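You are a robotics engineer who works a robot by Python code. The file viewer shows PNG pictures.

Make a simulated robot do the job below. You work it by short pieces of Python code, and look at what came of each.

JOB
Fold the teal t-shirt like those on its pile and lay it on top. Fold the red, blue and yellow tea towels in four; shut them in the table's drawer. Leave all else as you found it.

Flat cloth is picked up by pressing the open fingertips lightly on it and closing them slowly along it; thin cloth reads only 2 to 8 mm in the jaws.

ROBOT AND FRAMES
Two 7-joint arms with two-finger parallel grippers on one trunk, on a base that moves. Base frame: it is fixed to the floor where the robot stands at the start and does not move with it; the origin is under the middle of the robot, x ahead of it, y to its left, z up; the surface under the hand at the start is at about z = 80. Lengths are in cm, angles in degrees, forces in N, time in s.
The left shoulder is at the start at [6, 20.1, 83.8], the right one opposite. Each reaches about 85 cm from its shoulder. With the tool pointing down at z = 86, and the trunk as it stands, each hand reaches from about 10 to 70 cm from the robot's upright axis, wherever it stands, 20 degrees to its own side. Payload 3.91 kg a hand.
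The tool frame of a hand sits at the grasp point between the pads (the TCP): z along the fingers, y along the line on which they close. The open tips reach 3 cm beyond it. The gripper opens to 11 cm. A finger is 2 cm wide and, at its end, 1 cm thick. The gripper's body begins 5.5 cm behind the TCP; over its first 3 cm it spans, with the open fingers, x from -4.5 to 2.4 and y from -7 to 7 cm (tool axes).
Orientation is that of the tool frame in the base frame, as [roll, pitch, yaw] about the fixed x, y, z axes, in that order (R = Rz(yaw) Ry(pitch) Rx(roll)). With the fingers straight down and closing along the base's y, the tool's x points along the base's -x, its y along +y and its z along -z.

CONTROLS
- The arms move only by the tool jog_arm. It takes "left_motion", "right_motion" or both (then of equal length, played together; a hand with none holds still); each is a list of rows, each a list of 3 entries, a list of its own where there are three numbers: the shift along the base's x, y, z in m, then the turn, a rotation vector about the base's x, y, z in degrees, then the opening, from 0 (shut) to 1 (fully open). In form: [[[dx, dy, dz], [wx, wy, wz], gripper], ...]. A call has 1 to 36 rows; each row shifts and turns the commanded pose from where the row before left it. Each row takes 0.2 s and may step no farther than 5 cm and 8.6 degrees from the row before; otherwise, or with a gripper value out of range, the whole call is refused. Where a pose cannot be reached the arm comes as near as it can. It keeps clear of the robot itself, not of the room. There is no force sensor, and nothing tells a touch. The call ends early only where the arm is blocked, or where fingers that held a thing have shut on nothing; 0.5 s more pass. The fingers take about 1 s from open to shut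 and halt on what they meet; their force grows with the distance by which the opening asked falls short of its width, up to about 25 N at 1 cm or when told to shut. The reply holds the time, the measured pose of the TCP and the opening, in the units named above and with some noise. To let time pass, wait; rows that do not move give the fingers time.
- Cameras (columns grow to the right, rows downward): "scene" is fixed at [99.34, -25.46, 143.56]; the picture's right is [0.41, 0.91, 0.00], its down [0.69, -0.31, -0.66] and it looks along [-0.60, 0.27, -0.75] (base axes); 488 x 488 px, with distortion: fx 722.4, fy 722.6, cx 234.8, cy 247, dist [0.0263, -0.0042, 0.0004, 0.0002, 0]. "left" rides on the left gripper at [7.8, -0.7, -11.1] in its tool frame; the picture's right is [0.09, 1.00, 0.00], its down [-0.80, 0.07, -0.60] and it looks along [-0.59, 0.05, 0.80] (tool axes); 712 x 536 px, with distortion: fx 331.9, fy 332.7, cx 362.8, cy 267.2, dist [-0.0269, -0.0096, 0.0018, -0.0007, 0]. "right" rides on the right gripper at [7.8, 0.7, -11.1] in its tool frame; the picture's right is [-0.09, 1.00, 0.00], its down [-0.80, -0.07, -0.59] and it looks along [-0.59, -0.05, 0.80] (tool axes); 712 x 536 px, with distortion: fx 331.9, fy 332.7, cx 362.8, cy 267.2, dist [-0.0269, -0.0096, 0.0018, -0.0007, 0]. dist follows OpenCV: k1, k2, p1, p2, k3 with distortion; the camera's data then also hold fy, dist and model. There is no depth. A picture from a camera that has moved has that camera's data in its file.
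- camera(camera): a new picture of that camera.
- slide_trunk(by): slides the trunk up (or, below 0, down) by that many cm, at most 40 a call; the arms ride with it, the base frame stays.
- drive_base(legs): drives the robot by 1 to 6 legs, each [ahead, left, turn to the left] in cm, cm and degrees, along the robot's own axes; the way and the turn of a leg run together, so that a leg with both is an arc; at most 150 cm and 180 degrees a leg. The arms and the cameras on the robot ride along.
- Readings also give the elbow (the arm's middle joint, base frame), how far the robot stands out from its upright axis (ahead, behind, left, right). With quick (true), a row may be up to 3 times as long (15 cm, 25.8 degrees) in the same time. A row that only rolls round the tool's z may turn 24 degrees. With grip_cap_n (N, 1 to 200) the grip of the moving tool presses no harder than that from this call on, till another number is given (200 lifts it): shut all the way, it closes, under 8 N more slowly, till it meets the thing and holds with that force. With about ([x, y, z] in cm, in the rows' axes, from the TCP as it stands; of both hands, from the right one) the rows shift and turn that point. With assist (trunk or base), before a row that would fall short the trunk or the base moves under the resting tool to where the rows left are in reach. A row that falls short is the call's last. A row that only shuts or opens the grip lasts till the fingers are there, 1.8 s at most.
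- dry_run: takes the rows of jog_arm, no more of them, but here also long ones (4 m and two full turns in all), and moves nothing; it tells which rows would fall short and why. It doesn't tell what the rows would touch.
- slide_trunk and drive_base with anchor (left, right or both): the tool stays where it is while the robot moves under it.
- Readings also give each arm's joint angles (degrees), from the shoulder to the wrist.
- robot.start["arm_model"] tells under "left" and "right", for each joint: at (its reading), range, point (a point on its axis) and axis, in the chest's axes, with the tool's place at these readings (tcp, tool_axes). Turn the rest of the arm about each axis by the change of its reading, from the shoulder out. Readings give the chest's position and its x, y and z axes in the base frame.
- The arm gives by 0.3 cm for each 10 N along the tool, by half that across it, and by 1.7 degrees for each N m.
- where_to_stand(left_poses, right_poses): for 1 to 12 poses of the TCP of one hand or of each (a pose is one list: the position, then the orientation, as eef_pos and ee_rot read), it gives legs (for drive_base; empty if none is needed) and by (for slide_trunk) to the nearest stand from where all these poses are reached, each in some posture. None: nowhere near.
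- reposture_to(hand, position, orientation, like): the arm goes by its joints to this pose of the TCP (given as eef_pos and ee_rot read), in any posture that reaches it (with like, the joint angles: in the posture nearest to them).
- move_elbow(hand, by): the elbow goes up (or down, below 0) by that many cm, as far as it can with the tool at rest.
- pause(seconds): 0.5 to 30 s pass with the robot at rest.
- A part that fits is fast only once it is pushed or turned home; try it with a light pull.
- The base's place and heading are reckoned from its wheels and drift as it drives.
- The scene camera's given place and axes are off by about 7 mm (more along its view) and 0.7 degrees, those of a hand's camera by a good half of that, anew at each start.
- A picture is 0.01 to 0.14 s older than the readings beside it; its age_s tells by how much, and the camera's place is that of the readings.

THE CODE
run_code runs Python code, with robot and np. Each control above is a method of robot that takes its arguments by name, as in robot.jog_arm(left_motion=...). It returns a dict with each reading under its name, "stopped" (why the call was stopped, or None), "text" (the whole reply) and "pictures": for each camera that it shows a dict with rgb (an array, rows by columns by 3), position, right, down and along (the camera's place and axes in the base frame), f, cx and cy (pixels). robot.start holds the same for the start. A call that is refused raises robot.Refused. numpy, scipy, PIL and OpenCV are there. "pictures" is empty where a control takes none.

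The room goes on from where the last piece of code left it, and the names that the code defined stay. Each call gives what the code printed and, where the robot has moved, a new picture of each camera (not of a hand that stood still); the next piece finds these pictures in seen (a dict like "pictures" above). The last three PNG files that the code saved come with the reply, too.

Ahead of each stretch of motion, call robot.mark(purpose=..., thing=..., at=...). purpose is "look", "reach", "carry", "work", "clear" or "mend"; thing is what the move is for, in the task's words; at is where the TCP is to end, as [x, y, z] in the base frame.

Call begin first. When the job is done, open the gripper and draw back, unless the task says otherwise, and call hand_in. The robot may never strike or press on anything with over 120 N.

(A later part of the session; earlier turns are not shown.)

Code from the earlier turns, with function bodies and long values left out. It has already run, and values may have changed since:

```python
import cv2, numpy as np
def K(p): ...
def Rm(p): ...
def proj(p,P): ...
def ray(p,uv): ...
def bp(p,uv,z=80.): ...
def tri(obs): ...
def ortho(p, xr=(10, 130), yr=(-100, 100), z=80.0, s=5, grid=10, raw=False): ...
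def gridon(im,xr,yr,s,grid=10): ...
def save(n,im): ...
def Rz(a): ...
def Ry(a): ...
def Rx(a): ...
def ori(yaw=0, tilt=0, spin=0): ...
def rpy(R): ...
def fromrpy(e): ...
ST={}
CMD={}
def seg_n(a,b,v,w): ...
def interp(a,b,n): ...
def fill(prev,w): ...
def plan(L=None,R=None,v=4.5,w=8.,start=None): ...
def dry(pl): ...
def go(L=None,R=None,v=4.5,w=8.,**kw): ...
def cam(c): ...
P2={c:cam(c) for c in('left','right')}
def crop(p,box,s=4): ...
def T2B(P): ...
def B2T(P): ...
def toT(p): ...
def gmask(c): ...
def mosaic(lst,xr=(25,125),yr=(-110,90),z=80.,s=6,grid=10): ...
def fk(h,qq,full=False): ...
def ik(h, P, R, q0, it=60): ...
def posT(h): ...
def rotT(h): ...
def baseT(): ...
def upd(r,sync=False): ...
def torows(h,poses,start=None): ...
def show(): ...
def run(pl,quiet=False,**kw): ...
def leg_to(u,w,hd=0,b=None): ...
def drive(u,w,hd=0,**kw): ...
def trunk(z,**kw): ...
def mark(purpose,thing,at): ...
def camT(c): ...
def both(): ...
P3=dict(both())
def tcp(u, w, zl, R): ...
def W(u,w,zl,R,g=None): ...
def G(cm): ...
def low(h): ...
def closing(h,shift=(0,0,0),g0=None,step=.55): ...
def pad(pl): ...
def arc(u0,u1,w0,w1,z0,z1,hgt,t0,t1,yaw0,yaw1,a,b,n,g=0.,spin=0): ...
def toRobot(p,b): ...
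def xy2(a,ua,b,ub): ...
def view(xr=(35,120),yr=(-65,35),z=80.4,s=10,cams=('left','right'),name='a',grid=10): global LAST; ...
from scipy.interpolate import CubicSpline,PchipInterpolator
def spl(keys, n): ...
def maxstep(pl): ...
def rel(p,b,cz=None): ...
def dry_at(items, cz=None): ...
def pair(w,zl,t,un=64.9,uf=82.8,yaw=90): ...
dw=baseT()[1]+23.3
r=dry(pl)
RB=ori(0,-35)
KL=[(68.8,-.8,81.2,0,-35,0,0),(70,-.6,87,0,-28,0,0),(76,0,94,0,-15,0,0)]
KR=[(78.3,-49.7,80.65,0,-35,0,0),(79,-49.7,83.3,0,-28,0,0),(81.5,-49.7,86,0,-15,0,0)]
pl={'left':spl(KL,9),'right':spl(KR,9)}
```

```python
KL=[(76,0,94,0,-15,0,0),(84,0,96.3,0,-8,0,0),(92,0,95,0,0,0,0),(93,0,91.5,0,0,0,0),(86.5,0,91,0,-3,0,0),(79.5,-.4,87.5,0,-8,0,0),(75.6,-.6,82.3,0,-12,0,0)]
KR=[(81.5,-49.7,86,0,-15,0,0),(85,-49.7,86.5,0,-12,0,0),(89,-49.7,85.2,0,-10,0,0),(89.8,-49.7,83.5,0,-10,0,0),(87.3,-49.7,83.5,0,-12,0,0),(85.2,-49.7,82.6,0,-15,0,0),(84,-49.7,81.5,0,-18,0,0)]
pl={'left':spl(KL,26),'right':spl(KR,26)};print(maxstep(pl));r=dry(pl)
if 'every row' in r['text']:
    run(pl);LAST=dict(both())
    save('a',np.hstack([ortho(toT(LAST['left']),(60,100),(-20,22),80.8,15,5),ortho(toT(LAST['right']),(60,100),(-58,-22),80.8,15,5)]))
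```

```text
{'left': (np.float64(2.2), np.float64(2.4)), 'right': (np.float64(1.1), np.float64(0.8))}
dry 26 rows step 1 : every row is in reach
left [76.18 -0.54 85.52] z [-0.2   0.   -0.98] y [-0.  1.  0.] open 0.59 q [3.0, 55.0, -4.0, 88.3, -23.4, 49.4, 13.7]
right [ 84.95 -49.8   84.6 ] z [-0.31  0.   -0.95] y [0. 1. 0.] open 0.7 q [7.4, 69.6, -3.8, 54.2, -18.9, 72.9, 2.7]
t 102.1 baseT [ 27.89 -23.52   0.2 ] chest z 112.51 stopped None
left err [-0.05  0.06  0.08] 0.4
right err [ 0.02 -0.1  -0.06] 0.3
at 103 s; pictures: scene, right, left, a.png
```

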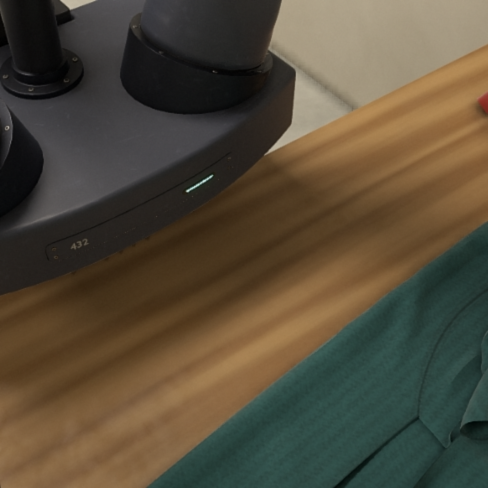

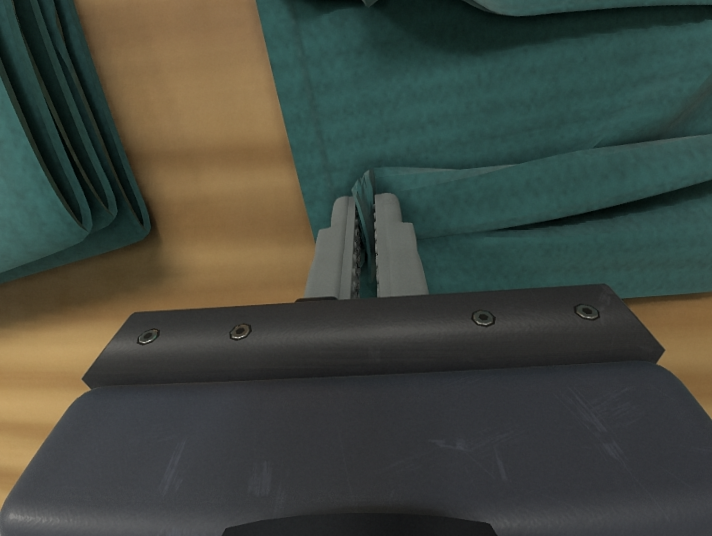

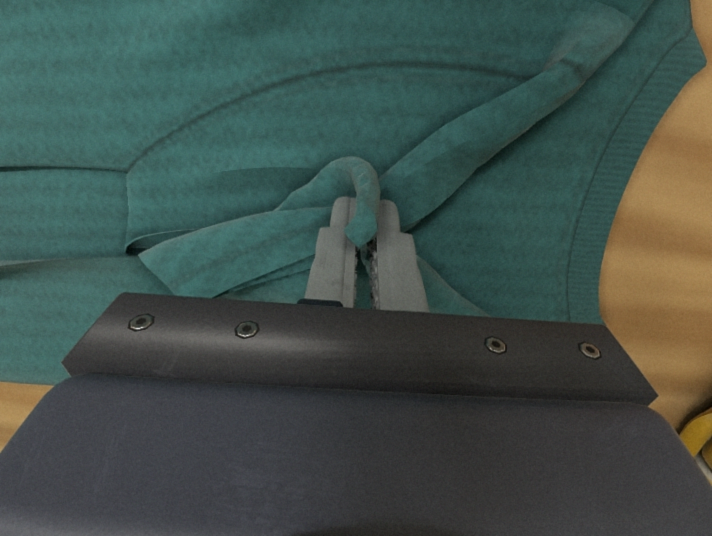

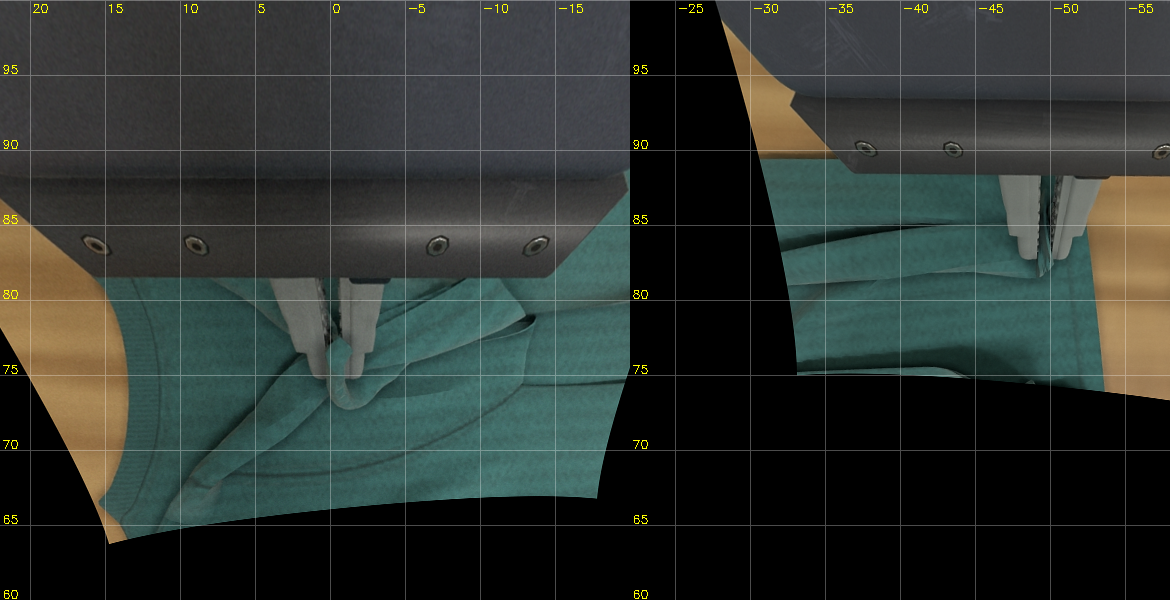

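```python
S=camT('scene')
print('near now',bp(S,[(148,487),(320,347),(487,222)],80.8))
print('near before',bp(S,[(78,487),(320,337),(487,228)],80.8))
print('far L',bp(toT(LAST['left']),[(3,381),(55,385)],80.8),'far R',bp(toT(LAST['right']),[(625,298),(708,293)],80.8))
print('near flap edge R',bp(toT(LAST['right']),[(520,15),(705,6)],80.8),'hem',bp(toT(LAST['right']),[(258,2),(312,250)],80.3))
```

```text
near now [[ 65.76 -36.5   80.8 ]
 [ 63.58 -14.45  80.8 ]
 [ 61.85  13.03  80.8 ]]
near before [[ 62.07 -41.52  80.8 ]
 [ 62.64 -13.64  80.8 ]
 [ 62.5   12.28  80.8 ]]
far L [[ 89.59 -24.97  80.8 ]
 [ 89.48 -21.    80.8 ]] far R [[ 89.41 -35.68  80.8 ]
 [ 89.49 -30.82  80.8 ]]
near flap edge R [[ 75.51 -42.18  80.8 ]
 [ 75.29 -33.49  80.8 ]] hem [[ 73.78 -53.67  80.3 ]
 [ 85.49 -52.74  80.3 ]]
at 103 s; pictures: none, as the robot has not moved
```

```python
go([W(75.6,-.6,81.8,ori(0,-12))],[W(88.3,-49.7,81.6,ori(0,-8))],v=1.0,quiet=True)
S=camT('scene');save('b',S['rgb'])
mark('clear','teal t-shirt',[66,0,107])
go([W(75.6,-.6,81.8,ori(0,-12),G(2)),W(75.6,-.6,82,ori(0,-12),G(4.5)),W(75,0,87,ori(0,-8)),W(64,0,106,ori(0,0),G(7))],[W(88.3,-49.7,81.6,ori(0,-8),G(2)),W(88.3,-49.7,81.9,ori(0,-8),G(5)),W(87,-49,87,ori(0,-5)),W(66,-36,106,ori(0,0),G(7))],v=[1,.1,2.5,4.5])
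view(xr=(45,105),s=12,z=80.8)
```

```text
left [6.4040e+01 8.0000e-02 1.0911e+02] z [-0. -0. -1.] y [ 0.  1. -0.] open 7.0 q [-7.0, 5.9, -1.5, 115.7, -22.5, 62.2, 16.4]
right [ 66.04 -36.06 108.87] z [-0. -0. -1.] y [ 0.  1. -0.] open 7.03 q [-20.7, 16.3, 1.3, 111.2, -21.6, 62.1, 34.1]
t 107.8 baseT [ 27.89 -23.52   0.2 ] chest z 112.45 stopped None
left err [0.04 0.08 0.11] 0.1
right err [ 0.04 -0.06 -0.13] 0.2
at 108 s; pictures: scene, right, left, b.png, a.png
```

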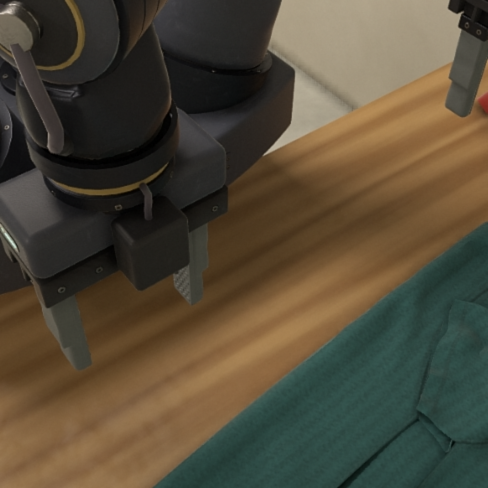

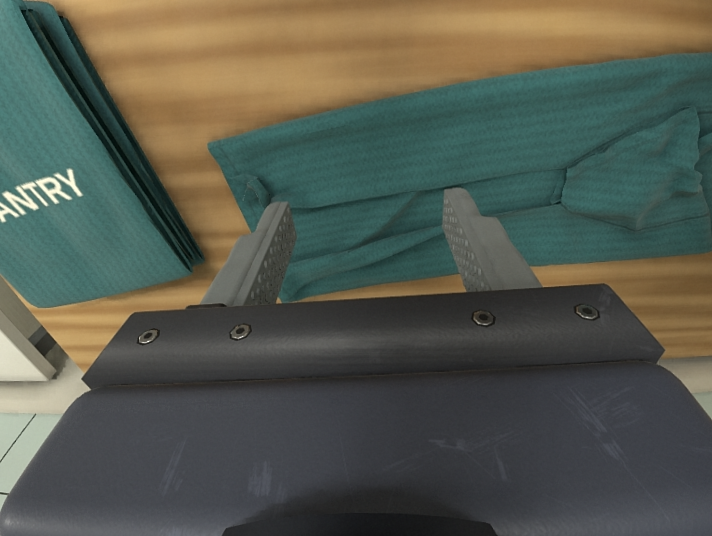

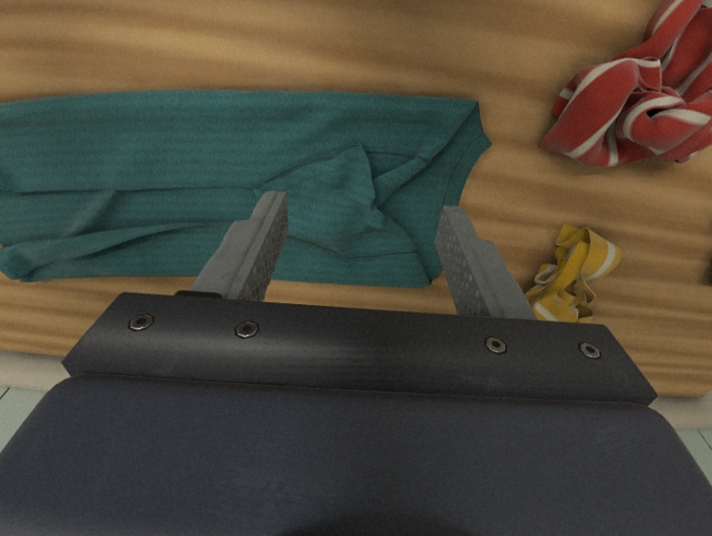

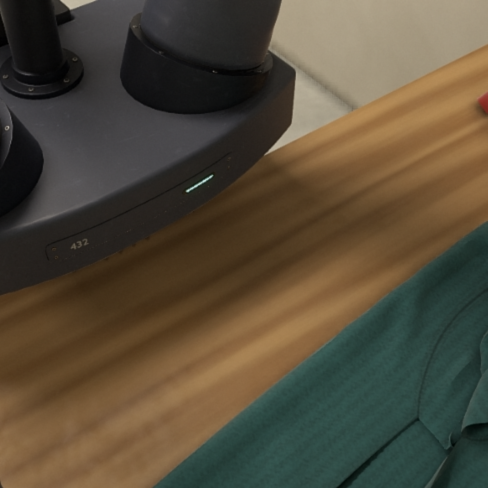

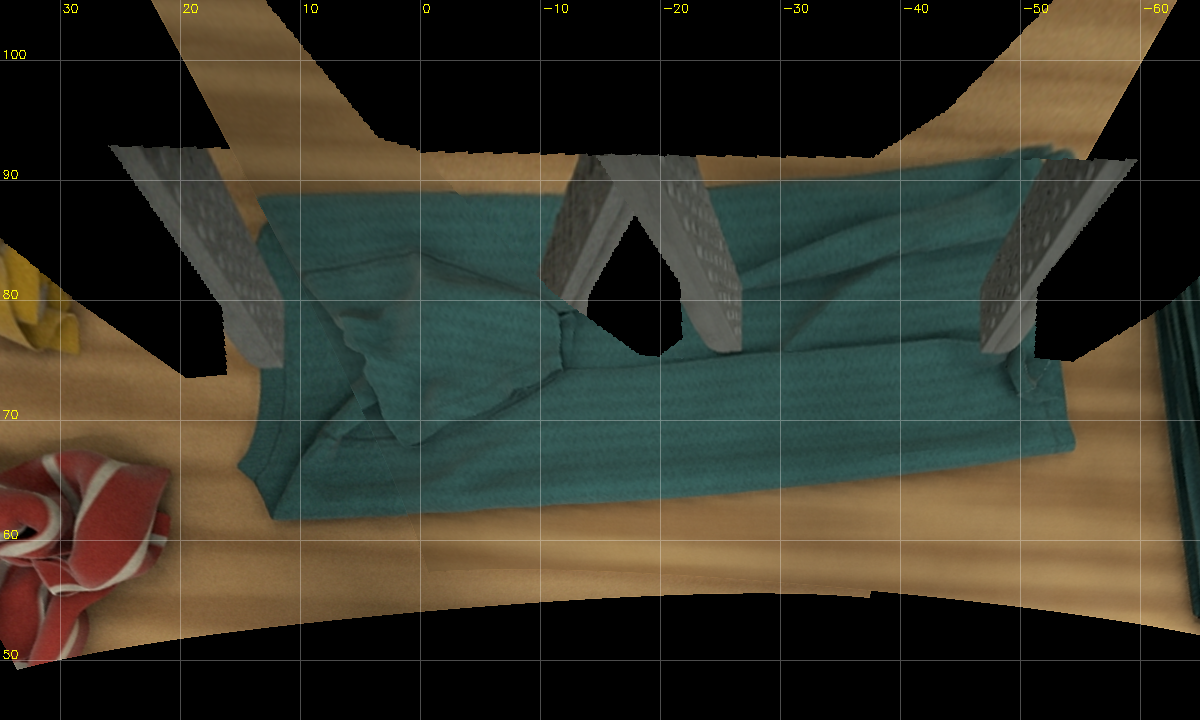

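```python
mark('reach','teal t-shirt',[64,11.7,83])
drive(27,12,0)
RS=ori(92,-36)
pl=plan([W(61,20,98,ori(45,-15),G(4)),W(63.8,10,86,RS)],[W(84,2,98,ori(45,-15),G(4)),W(86.3,11,86,RS)],v=4);r=dry(pl)
if 'every row' in r['text']:
    run(pl)
    LAST=dict(both())
    save('a',np.hstack([ortho(toT(LAST['left']),(55,95),(-5,25),80.4,18,5),ortho(toT(LAST['right']),(55,95),(-5,25),80.4,18,5)]))
```

```text
left [ 63.89  35.45 109.09] z [-0. -0. -1.] y [ 0.02  1.   -0.  ] open 7.0 q [-7.0, 6.0, -1.5, 115.6, -22.4, 62.2, 16.4]
right [ 65.21  -0.75 108.89] z [-0.  0. -1.] y [ 0.02  1.   -0.  ] open 7.03 q [-20.7, 16.2, 1.3, 111.3, -21.5, 62.1, 34.1]
t 110.5 baseT [27.32 12.69 -0.6 ] chest z 112.45 stopped None
dry 14 rows step 1 : every row is in reach
left [63.68 11.7  89.06] z [ 0.02 -0.59 -0.81] y [-1.   -0.03  0.  ] open 4.03 q [4.7, 52.0, 18.0, 122.5, 24.7, 3.8, 73.8]
right [86.3  12.71 89.06] z [ 0.01 -0.59 -0.81] y [-1.   -0.03  0.01] open 4.03 q [-28.6, 89.8, 1.0, 34.8, -48.6, 90.0, -48.1]
t 114.4 baseT [27.32 12.69 -0.6 ] chest z 112.45 stopped None
left err [-0.06 -0.07  0.05] 0.1
right err [ 0.07 -0.05  0.05] 0.4
at 114 s; pictures: scene, right, left, a.png
```

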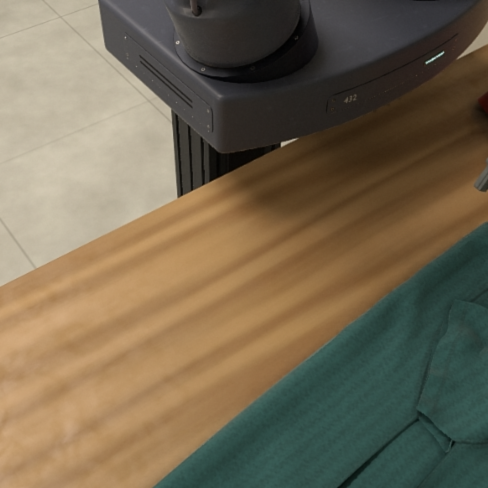

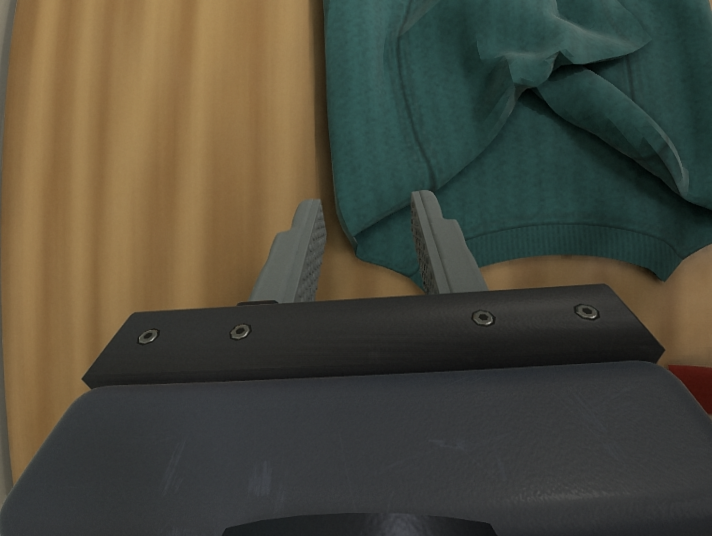

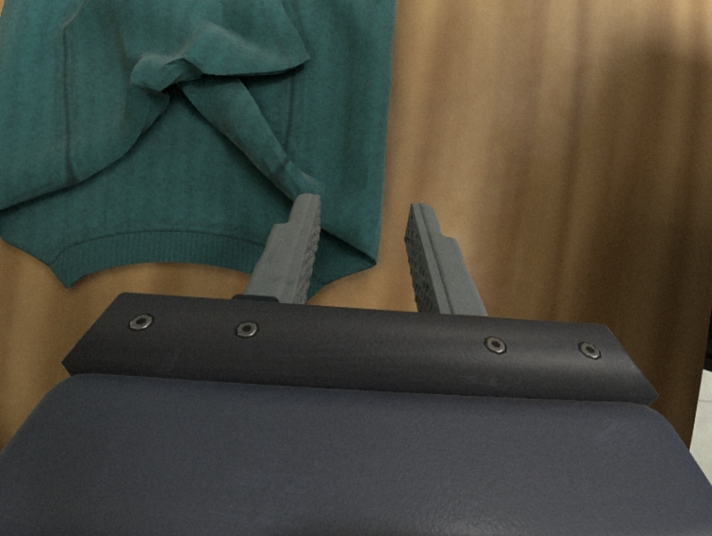

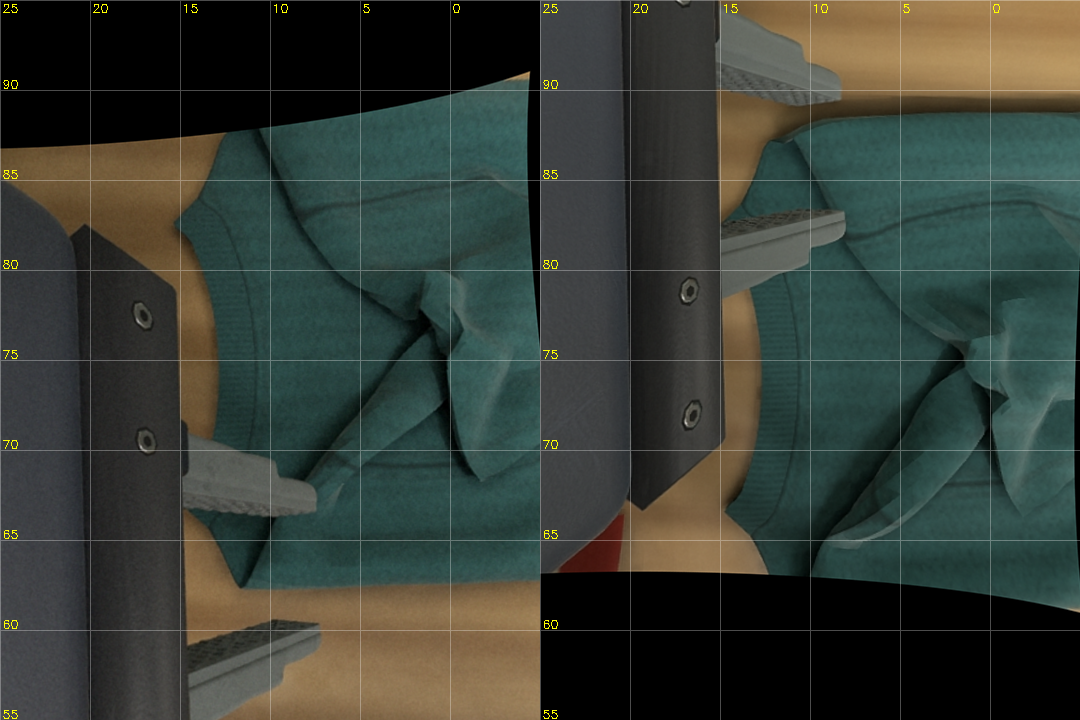

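```python
go([W(64.7,9.6,81.5,RS),W(64.7,9.6,79.95,RS)],[W(86,10.1,81.5,RS),W(86,10.1,79.95,RS)],v=[2.5,.8],quiet=True);print(low('left'),low('right'))
run(pad({'left':closing('left',(.8,0,0)),'right':closing('right',(-.8,0,0))}))
if min(ST['left_opening'],ST['right_opening'])>.2:
    mark('work','teal t-shirt',[70,-48,86])
    KL=[(65.5,9.6,79.95,92,-36,0,0),(65.6,8,87,92,-30,0,0),(66,2,98,92,-15,0,0)]
    KR=[(85.2,10.1,79.95,92,-36,0,0),(85.3,8.5,87,92,-30,0,0),(85.7,2.6,98,92,-15,0,0)]
    pl={'left':spl(KL,10),'right':spl(KR,10)};print(maxstep(pl));r=dry(pl)
    if 'every row' in r['text']: run(pl)
```

```text
80.17 80.24
left [65.3  11.28 83.17] z [ 0.02 -0.59 -0.8 ] y [-1.   -0.03  0.  ] open 0.73 q [8.8, 63.7, 18.0, 115.5, 21.8, 0.8, 69.5]
right [85.27 11.79 83.28] z [ 0.02 -0.59 -0.81] y [-1.   -0.04 -0.  ] open 0.77 q [-27.0, 93.7, -0.2, 37.7, -49.1, 83.8, -44.3]
t 117.5 baseT [27.32 12.69 -0.6 ] chest z 112.45 stopped None
left err [-0.14 -0.09  0.21] 0.5
right err [ 0.13 -0.08  0.32] 0.2
{'left': (np.float64(3.1), np.float64(3.8)), 'right': (np.float64(3.1), np.float64(3.8))}
dry 10 rows step 1 : every row is in reach
left [ 65.92   2.61 101.22] z [ 0.01 -0.26 -0.97] y [-1.   -0.04 -0.  ] open 0.7 q [-55.9, 44.6, -23.2, 101.8, 18.2, 39.8, 117.0]
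right [ 85.72   3.17 101.25] z [ 0.01 -0.25 -0.97] y [-1.   -0.03  0.  ] open 0.66 q [-15.0, 57.3, 9.6, 63.8, -41.7, 77.5, -55.5]
t 120.7 baseT [27.32 12.69 -0.6 ] chest z 112.45 stopped None
left err [-0.05 -0.17  0.06] 0.3
right err [ 0.04 -0.21  0.09] 0.3
at 121 s; pictures: scene, right, left
```

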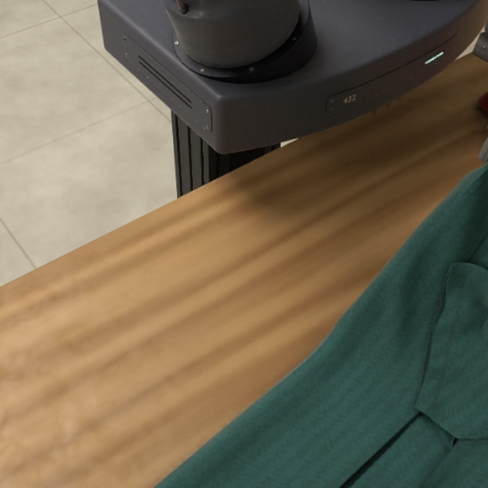

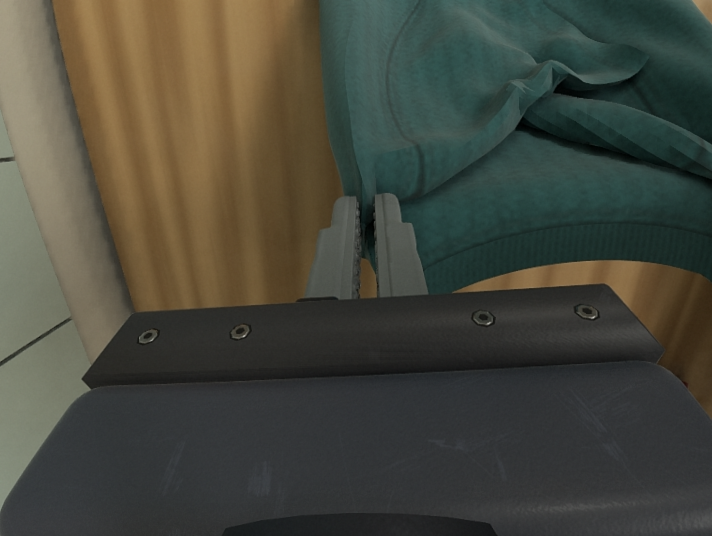

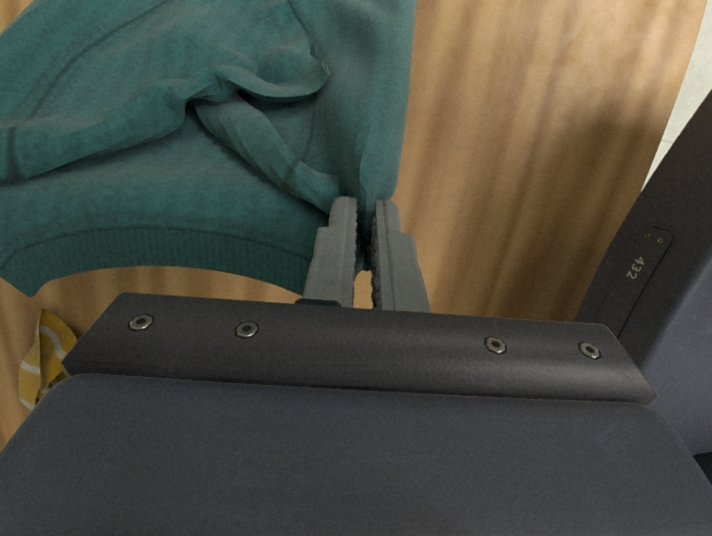

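```python
b=baseT()
drive(b[0]+2.2,b[1]-38,0)
def tip(h):
    R=CMD[h][1];p=CMD[h][0]+3*R[:,2];return np.array([p[0],p[1],p[2]-abs(R[2,0])])
print(tip('left'),tip('right'))
pl=plan([W(69.3,-41,93.5,ori(94,15))],[W(89,-39.7,93.5,ori(94,15))],v=2,w=5);r=dry(pl)
if 'every row' in r['text']: run(pl)
```

```text
left [ 67.89 -34.88 101.21] z [ 0.01 -0.26 -0.97] y [-1.   -0.03 -0.  ] open 0.7 q [-55.9, 44.6, -23.2, 101.8, 18.2, 39.8, 116.9]
right [ 87.67 -34.35 101.22] z [ 0.01 -0.25 -0.97] y [-1.   -0.03  0.  ] open 0.66 q [-15.0, 57.3, 9.6, 63.9, -41.7, 77.5, -55.4]
t 124.2 baseT [ 30.04 -24.87  -1.1 ] chest z 112.45 stopped None
[ 67.92235344 -35.66585023  98.05308201] [ 87.68639122 -35.1138711   98.06444322]
dry 7 rows step 1 : every row is in reach
left [ 69.35 -41.69  96.69] z [-0.02  0.26 -0.96] y [-1.   -0.07 -0.  ] open 0.7 q [-66.3, 73.3, -31.5, 67.4, 8.8, 71.8, 138.6]
right [ 89.05 -40.49  96.64] z [-0.02  0.26 -0.97] y [-1.   -0.07  0.  ] open 0.66 q [10.2, 55.8, 22.7, 67.2, -26.5, 63.3, -78.5]
t 127.0 baseT [ 30.04 -24.88  -1.1 ] chest z 112.45 stopped None
left err [-0.01  0.09  0.03] 0.3
right err [-0.   -0.02 -0.02] 0.2
at 127 s; pictures: scene, right, left
```

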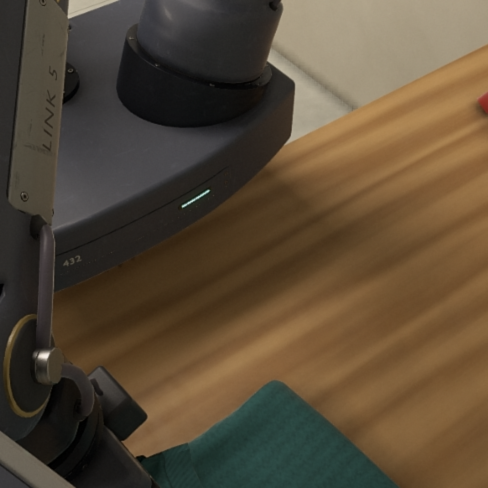

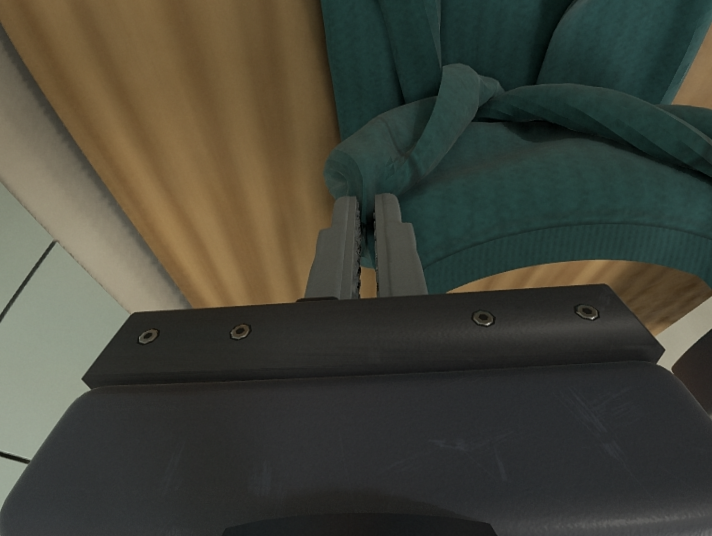

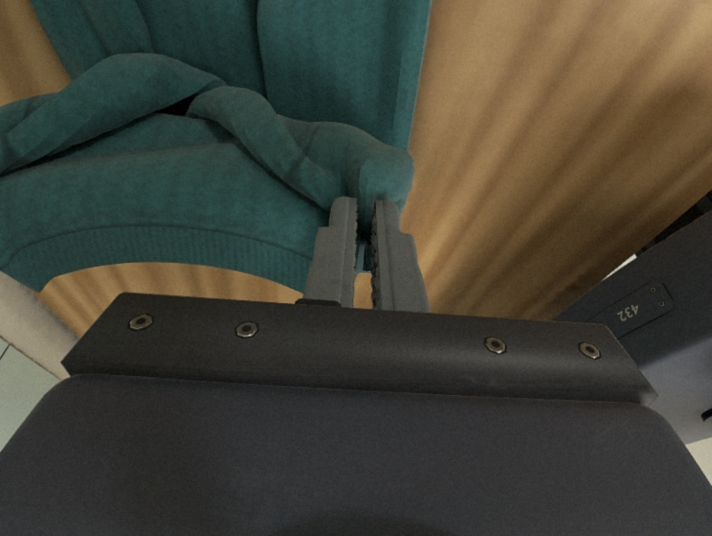

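```python
S=camT('scene');print('fold',bp(S,[(275,381),(400,486)],81.5), B2T(ST['left_elbow']),B2T(ST['right_elbow']))
drive(28,-46,0,anchor='both')
print(tip('left'),tip('right'), B2T(ST['left_elbow']),B2T(ST['right_elbow']))
pl=plan([W(69.6,-43.5,88,ori(94,52))],[W(89.3,-42.1,88,ori(94,52))],v=1.5,w=5);r=dry(pl)
if 'every row' in r['text']:
    run(pl);LAST=dict(both())
```

```text
fold [[ 64.3  -20.94  81.5 ]
 [ 79.08 -18.59  81.5 ]] [ 48.49 -29.41 131.7 ] [ 62.45 -56.58 128.6 ]
left [ 69.42 -41.28  96.71] z [-0.02  0.26 -0.97] y [-1.   -0.07 -0.  ] open 0.7 q [-58.5, 55.3, -39.0, 99.8, 1.5, 51.3, 121.2]
right [ 89.18 -40.05  96.65] z [-0.02  0.26 -0.97] y [-1.   -0.07 -0.  ] open 0.66 q [-12.2, 71.2, 20.7, 48.3, -26.5, 66.8, -62.6]
t 136.0 baseT [ 27.62 -45.63   0.1 ] chest z 112.45 stopped None
[ 69.36608162 -40.49883789  93.55276134] [ 89.12911479 -39.28082387  93.49374338] [ 48.1  -41.09 138.7 ] [ 64.94 -63.05 125.  ]
dry 8 rows step 1 : every row is in reach
left [ 69.7  -45.96  90.62] z [-0.05  0.79 -0.61] y [-1.   -0.07 -0.  ] open 0.7 q [-64.3, 88.6, -41.5, 71.5, -4.9, 81.1, 135.8]
right [ 89.45 -44.53  90.64] z [-0.06  0.79 -0.62] y [-1.   -0.07  0.  ] open 0.63 q [15.8, 80.1, 41.3, 55.5, -11.2, 54.9, -90.8]
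t 138.8 baseT [ 27.62 -45.62   0.1 ] chest z 112.45 stopped None
left err [-0.06 -0.1  -0.01] 0.1
right err [-0.01 -0.07  0.01] 0.2
at 139 s; pictures: scene, right, left
```

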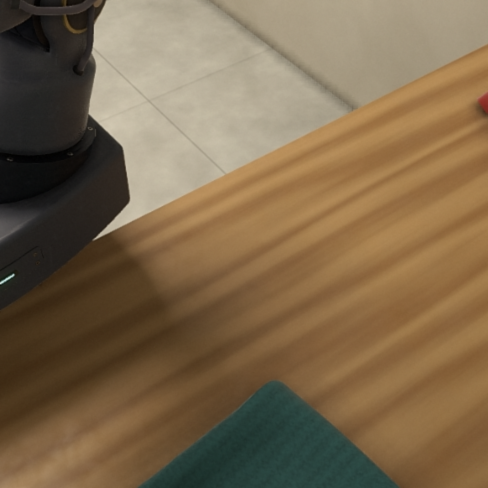

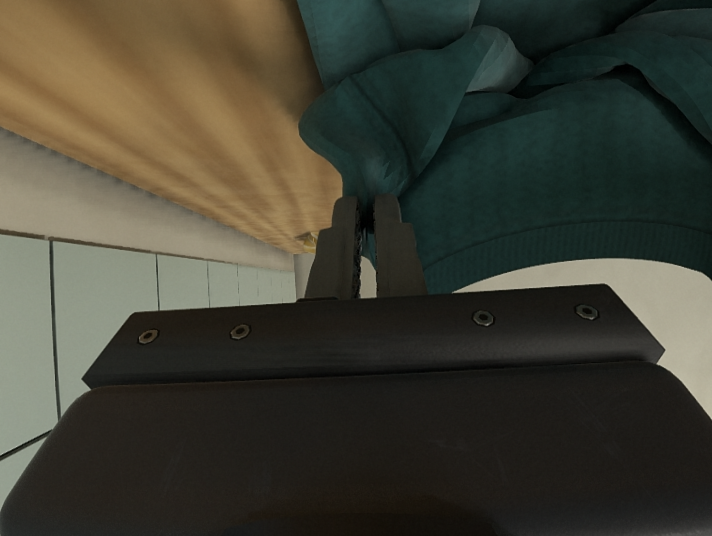

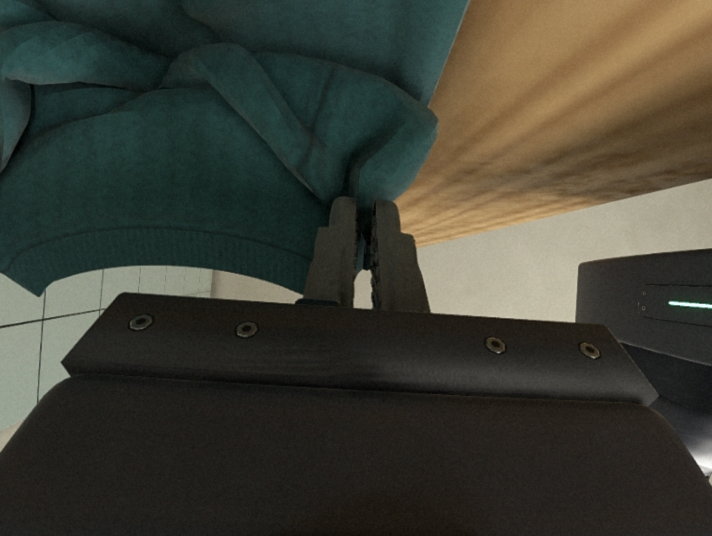

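```python
R1=ori(95,54);R2=ori(95,40);R3=ori(95,12)
pl=plan([W(70.1,-47.5,86.3,R1),W(69.9,-47.8,86.2,R1,G(2)),W(69.5,-48.3,86.0,R1,G(4)),W(69.7,-51,85,R2),W(69.7,-53,91,ori(95,25)),W(69.7,-49,102,ori(95,0),G(6))],
        [W(89.7,-45.3,86.3,R1),W(90.0,-45.6,86.2,R1,G(2)),W(90.5,-46.1,86.0,R1,G(4)),W(90.7,-49,85,R2),W(90.7,-51,91,ori(95,25)),W(90.7,-47,102,ori(95,0),G(6))],v=[1.2,.2,.35,1.5,3,4],w=6);r=dry(pl)
if 'every row' in r['text']:
    run(pl);view(xr=(50,105),yr=(-70,-5),z=81.3,s=14)
```

```text
dry 21 rows step 1 : every row is in reach
left [ 69.7  -48.99 105.  ] z [ 0.  0. -1.] y [-1.   -0.09 -0.  ] open 5.95 q [-60.7, 45.8, -35.4, 92.9, 8.7, 58.4, 121.4]
right [ 90.73 -46.98 105.  ] z [-0.  0. -1.] y [-1.   -0.09 -0.  ] open 5.98 q [-16.0, 66.0, 15.8, 39.6, -32.9, 85.0, -65.4]
t 143.9 baseT [ 27.62 -45.62   0.1 ] chest z 112.45 stopped None
left err [0.   0.01 0.  ] 0.2
right err [0.03 0.02 0.  ] 0.1
at 144 s; pictures: scene, right, left, a.png
```

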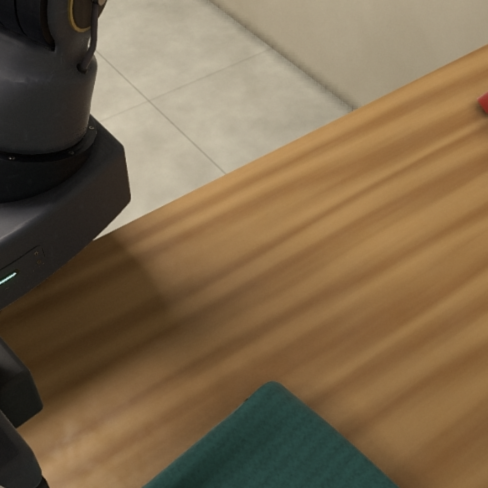

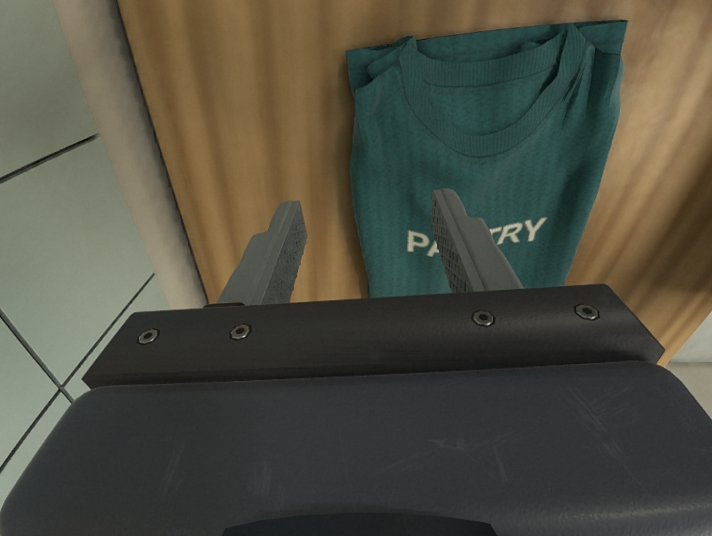

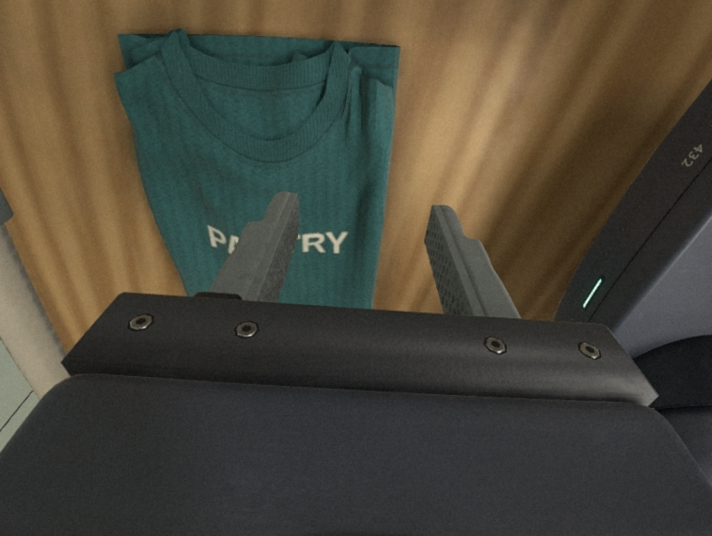

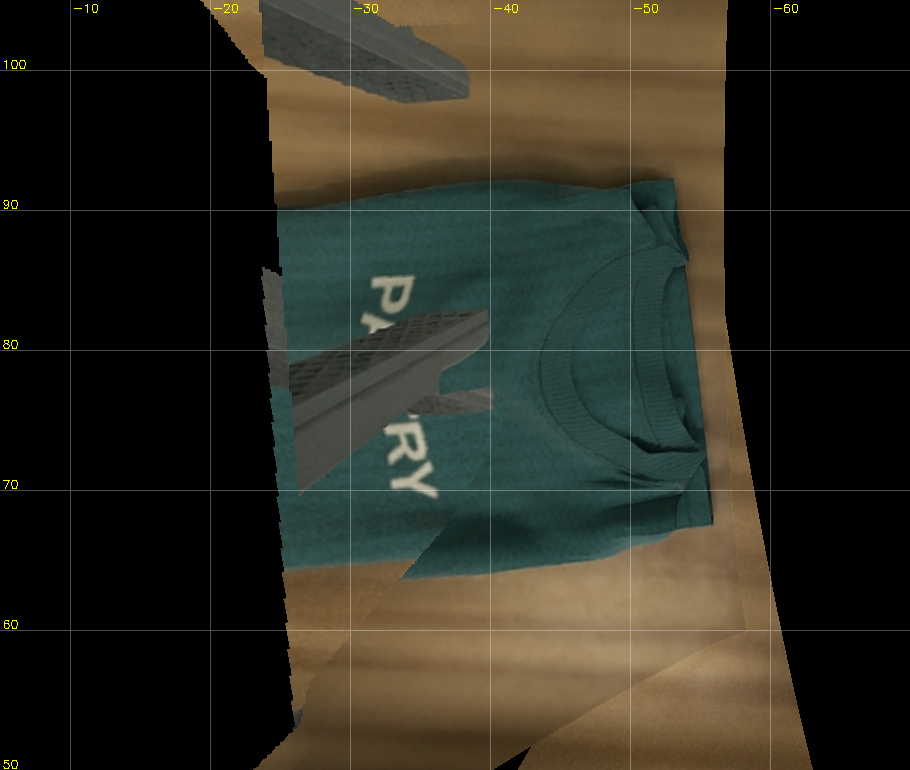

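```python
print(ST['stands out'])
def pr(c,yaw,zl,t,hw=9.6,g=0):
    n=np.array([-np.sin(np.radians(yaw)),np.cos(np.radians(yaw))]);c=np.array(c,float)
    return W(*(c+hw*n),zl,ori(yaw,t),g),W(*(c-hw*n),zl,ori(yaw,t),g)
b0=tuple(baseT());b1=(18,-56,0)
dry_at([(b0,*pr((79.2,-49.9),96.5,80,20)),(b0,*pr((79,-44),96.5,100,15)),(b0,*pr((80,-44),85,113,15)),(b0,*pr((88,-53),50,119,20)),(b0,*pr((96,-62),9,119,30)),(b1,*pr((87.5,-72),9,114,30)),(b1,*pr((70,-75),9,103,25)),(b1,*pr((56,-77),9,87,20))])
```

```text
[69.0, 29.0, 30.0, 29.0]
dry 8 rows step 1 : every row is in reach
at 144 s; pictures: scene
```

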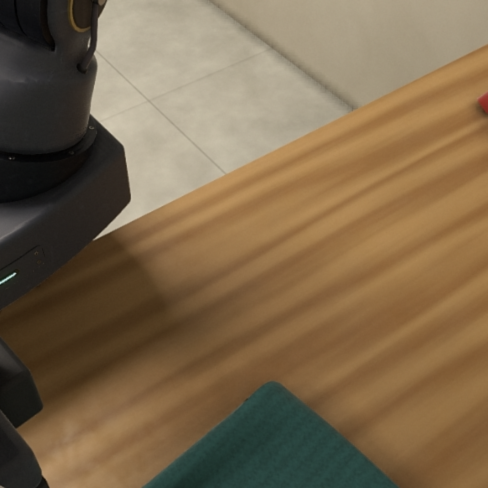

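```python
mark('reach','teal t-shirt',[69.5,-52,83])
RP=ori(96.5,20)
go([W(69.4,-51.0,85,RP,G(5)),W(69.4,-51.0,82,RP),W(69.4,-51.0,80.05,RP)],[W(89.2,-48.5,85,RP,G(5)),W(89.2,-48.5,82,RP),W(89.2,-48.5,80.05,RP)],v=[4,2,.8],quiet=True);print(low('left'),low('right'))
run(pad({'left':closing('left',(.6,.07,0)),'right':closing('right',(-.6,-.07,0))}))
mark('carry','teal t-shirt',[56,-77,90])
go([W(70,-50.3,87,RP)],[W(88.6,-47.9,87,RP)],v=1.5)
```

```text
80.49 80.61
left [ 70.34 -52.12  83.68] z [-0.03  0.34 -0.94] y [-0.99 -0.11 -0.01] open 0.88 q [-58.5, 83.6, -33.6, 76.5, 8.8, 54.3, 133.5]
right [ 88.82 -49.52  83.81] z [-0.04  0.34 -0.94] y [-0.99 -0.11 -0.  ] open 0.91 q [5.2, 77.0, 23.1, 56.7, -28.5, 53.0, -76.7]
t 149.6 baseT [ 27.62 -45.62   0.1 ] chest z 112.54 stopped None
left err [ 0.23 -0.17  0.47] 0.6
right err [0.11 0.07 0.6 ] 0.3
left [ 70.2  -51.41  90.21] z [-0.04  0.34 -0.94] y [-0.99 -0.11  0.  ] open 0.84 q [-61.0, 74.9, -35.4, 80.5, 7.5, 59.4, 131.7]
right [ 88.71 -48.88  90.15] z [-0.04  0.34 -0.94] y [-0.99 -0.11  0.  ] open 0.84 q [2.8, 70.0, 23.9, 59.4, -27.1, 57.5, -73.9]
t 151.2 baseT [ 27.62 -45.62   0.1 ] chest z 112.53 stopped None
left err [ 0.09 -0.09  0.05] 0.3
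right err [-0.    0.04 -0.01] 0.1
at 152 s; pictures: scene, right, left
```

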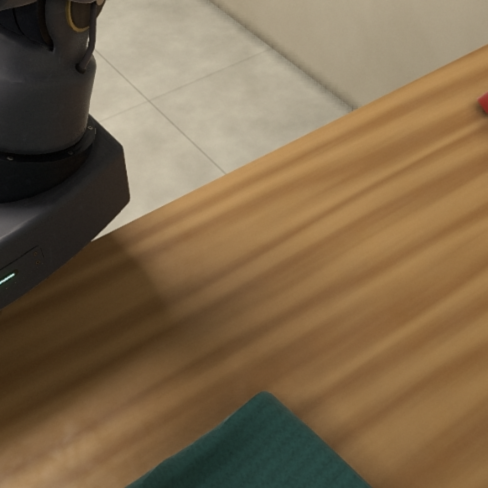

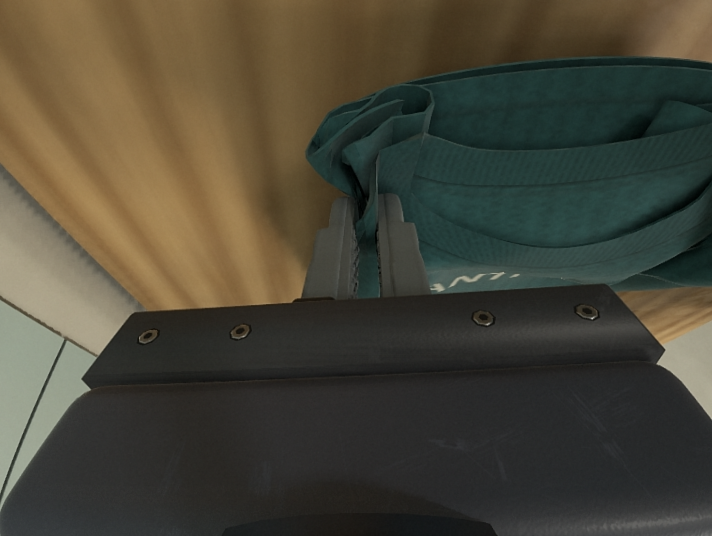

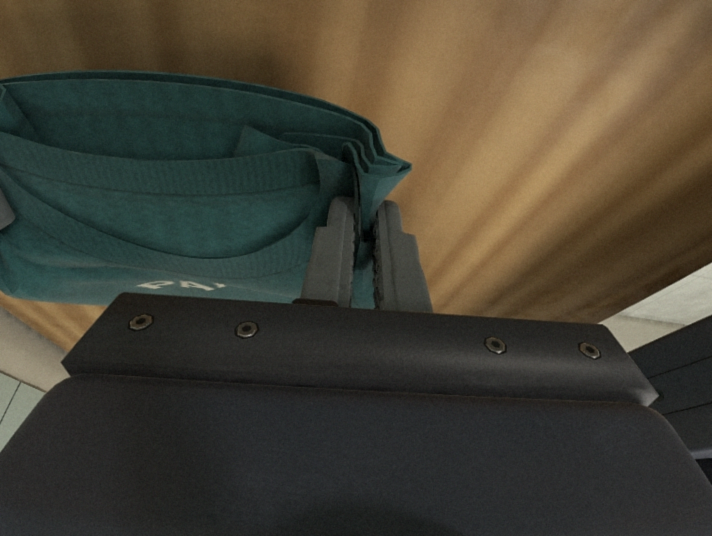

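```python
def prs(keys,n):
    k=np.array(keys,float);f=PchipInterpolator(np.arange(len(k)),k);L=[];R=[]
    for x in f(np.linspace(0,len(k)-1,n+1)[1:]):
        l,r=pr(x[:2],x[2],x[3],x[4],x[5],x[6] if len(x)>6 else 0);L.append(list(l));R.append(list(r))
    return {'left':L,'right':R}
pl=prs([(79.3,-49.1,97.3,87,20,9.4),(79.3,-45,96,102,15,9.7),(81,-45,82,115,15,9.7),(89,-54,48,120,22,9.7),(96.5,-62,9.3,120,32,9.7)],34);print(maxstep(pl));r=dry(pl)
if 'every row' in r['text']:
    run(pl,quiet=True)
    b=baseT();drive(b[0]-8.3,b[1]-12.2,0);print(tip('left'),tip('right'))
```

```text
{'left': (np.float64(2.0), np.float64(5.0)), 'right': (np.float64(2.3), np.float64(5.0))}
dry 34 rows step 1 : every row is in reach
left [ 85.34 -64.96 123.01] z [ 0.52  0.08 -0.85] y [-0.16  0.99 -0.01] open 0.8 q [-42.4, 63.4, -24.9, 25.9, -14.5, 77.6, 38.4]
right [ 88.51 -83.88 122.93] z [ 0.52  0.08 -0.85] y [-0.16  0.99 -0.  ] open 0.8 q [2.8, 38.5, 12.4, 47.3, -25.0, 64.8, -5.4]
t 163.9 baseT [ 19.26 -57.85   0.1 ] chest z 112.4 stopped None
[ 86.89442121 -64.73051362 119.93093059] [ 90.07369225 -83.62634396 119.85337001]
at 164 s; pictures: scene, right, left
```

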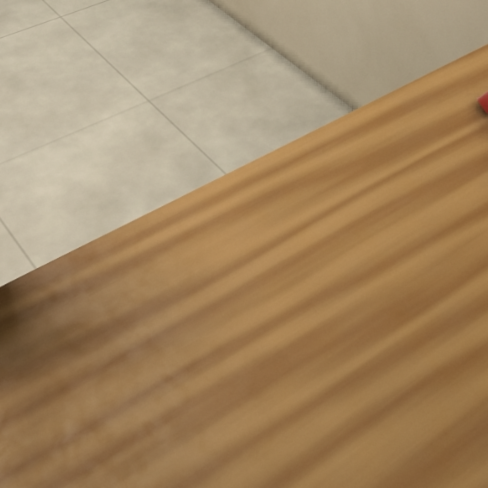

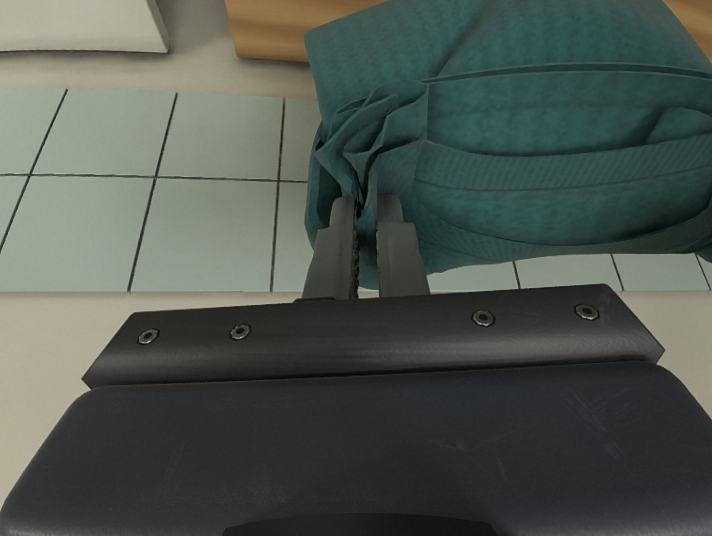

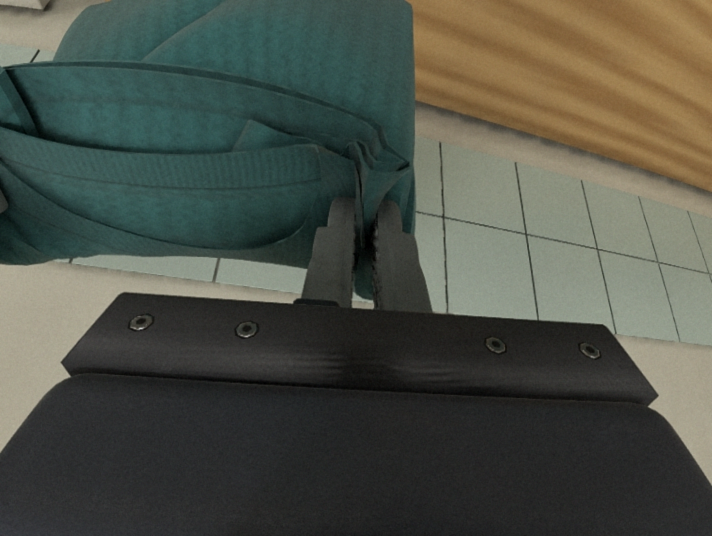

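```python
LAST=dict(both());qr=toT(LAST['right']);ql=toT(LAST['left'])
print('corner now',bp(qr,[(237,57)],80),'white table',bp(qr,[(167,52)],80))
print('corner P3',bp(toT(P3['right']),[(309,246)],80),bp(toT(P3['right']),[(281,255)],80),'P2',bp(toT(P2['right']),[(341,278)],80))
for z in(96,93,90): print(z,bp(qr,[(305,33),(385,2),(663,0)],z),bp(ql,[(411,3),(88,2)],z))
```

```text
corner now [[110.79 -99.    80.  ]] white table [[ 110.28 -108.99   80.  ]]
corner P3 [[112.74 -95.75  80.  ]] [[ 113.62 -106.07   80.  ]] P2 [[113.1  -95.65  80.  ]]
96 [[ 96.5  -87.59  96.  ]
 [ 93.29 -80.38  96.  ]
 [ 90.16 -54.5   96.  ]] [[ 89.65 -61.32  96.  ]
 [ 96.49 -90.57  96.  ]]
93 [[ 98.41 -87.78  93.  ]
 [ 94.91 -79.9   93.  ]
 [ 91.48 -51.63  93.  ]] [[ 91.19 -60.7   93.  ]
 [ 98.66 -92.66  93.  ]]
90 [[100.32 -87.97  90.  ]
 [ 96.52 -79.43  90.  ]
 [ 92.81 -48.76  90.  ]] [[ 92.74 -60.09  90.  ]
 [100.84 -94.74  90.  ]]
at 168 s; pictures: none, as the robot has not moved
```

```python
r=robot.camera(camera='left');upd(r);show()
e=np.vstack([bp(ql,[(416,102),(560,143),(711,191)],80),bp(qr,[(237,57),(300,61)],80)]);print(e)
print(np.degrees(np.arctan(-np.polyfit(e[:,1],e[:,0],1)[0])))
e=bp(toT(P3['left']),[(5,198),(330,233),(555,256)],80);print(e)
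```

```text
left [ 85.34 -64.96 123.01] z [ 0.52  0.08 -0.85] y [-0.16  0.99 -0.01] open 0.8 q [-42.4, 63.4, -24.9, 25.9, -14.5, 77.6, 38.4]
right [ 88.51 -83.88 122.93] z [ 0.52  0.08 -0.85] y [-0.16  0.99 -0.  ] open 0.8 q [2.8, 38.5, 12.4, 47.3, -25.0, 64.8, -5.4]
t 163.9 baseT [ 19.26 -57.85   0.1 ] chest z 112.4 stopped None
[[112.64 -51.54  80.  ]
 [113.46 -20.96  80.  ]
 [114.64  23.72  80.  ]
 [110.79 -99.    80.  ]
 [111.05 -89.64  80.  ]]
-1.8295803420737375
[[114.63 -81.13  80.  ]
 [112.81  11.47  80.  ]
 [109.79  82.63  80.  ]]
at 168 s; pictures: none, as the robot has not moved
```

```python
mark('carry','teal t-shirt',[54,-79,90])
pl=prs([(88.5,-74.2,9.5,119.9,32,9.6),(80.5,-75.4,8.3,113,22,9.7),(70,-76.9,7.7,104,12,9.7),(63,-77.9,7.7,97,10,9.7)],18);print(maxstep(pl));r=dry(pl)
if 'every row' in r['text']:
    run(pl);view(xr=(40,100),yr=(-105,-45),z=85,s=14)
```

```text
{'left': (np.float64(2.4), np.float64(2.0)), 'right': (np.float64(2.4), np.float64(2.0))}
dry 18 rows step 1 : every row is in reach
left [ 60.94 -68.63 100.27] z [ 0.18  0.02 -0.98] y [-0.14  0.99 -0.  ] open 0.8 q [-59.2, 52.2, -20.1, 92.0, -9.2, 45.6, 58.2]
right [ 63.53 -87.73 100.24] z [ 0.18  0.03 -0.98] y [-0.13  0.99  0.01] open 0.8 q [14.1, 20.0, 3.5, 111.4, -28.3, 38.0, 0.5]
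t 171.7 baseT [ 19.24 -57.88   0.1 ] chest z 112.4 stopped None
left err [-0.24 -0.27  0.14] 0.5
right err [-0.26 -0.14  0.11] 0.5
at 174 s; pictures: scene, right, left, a.png
```

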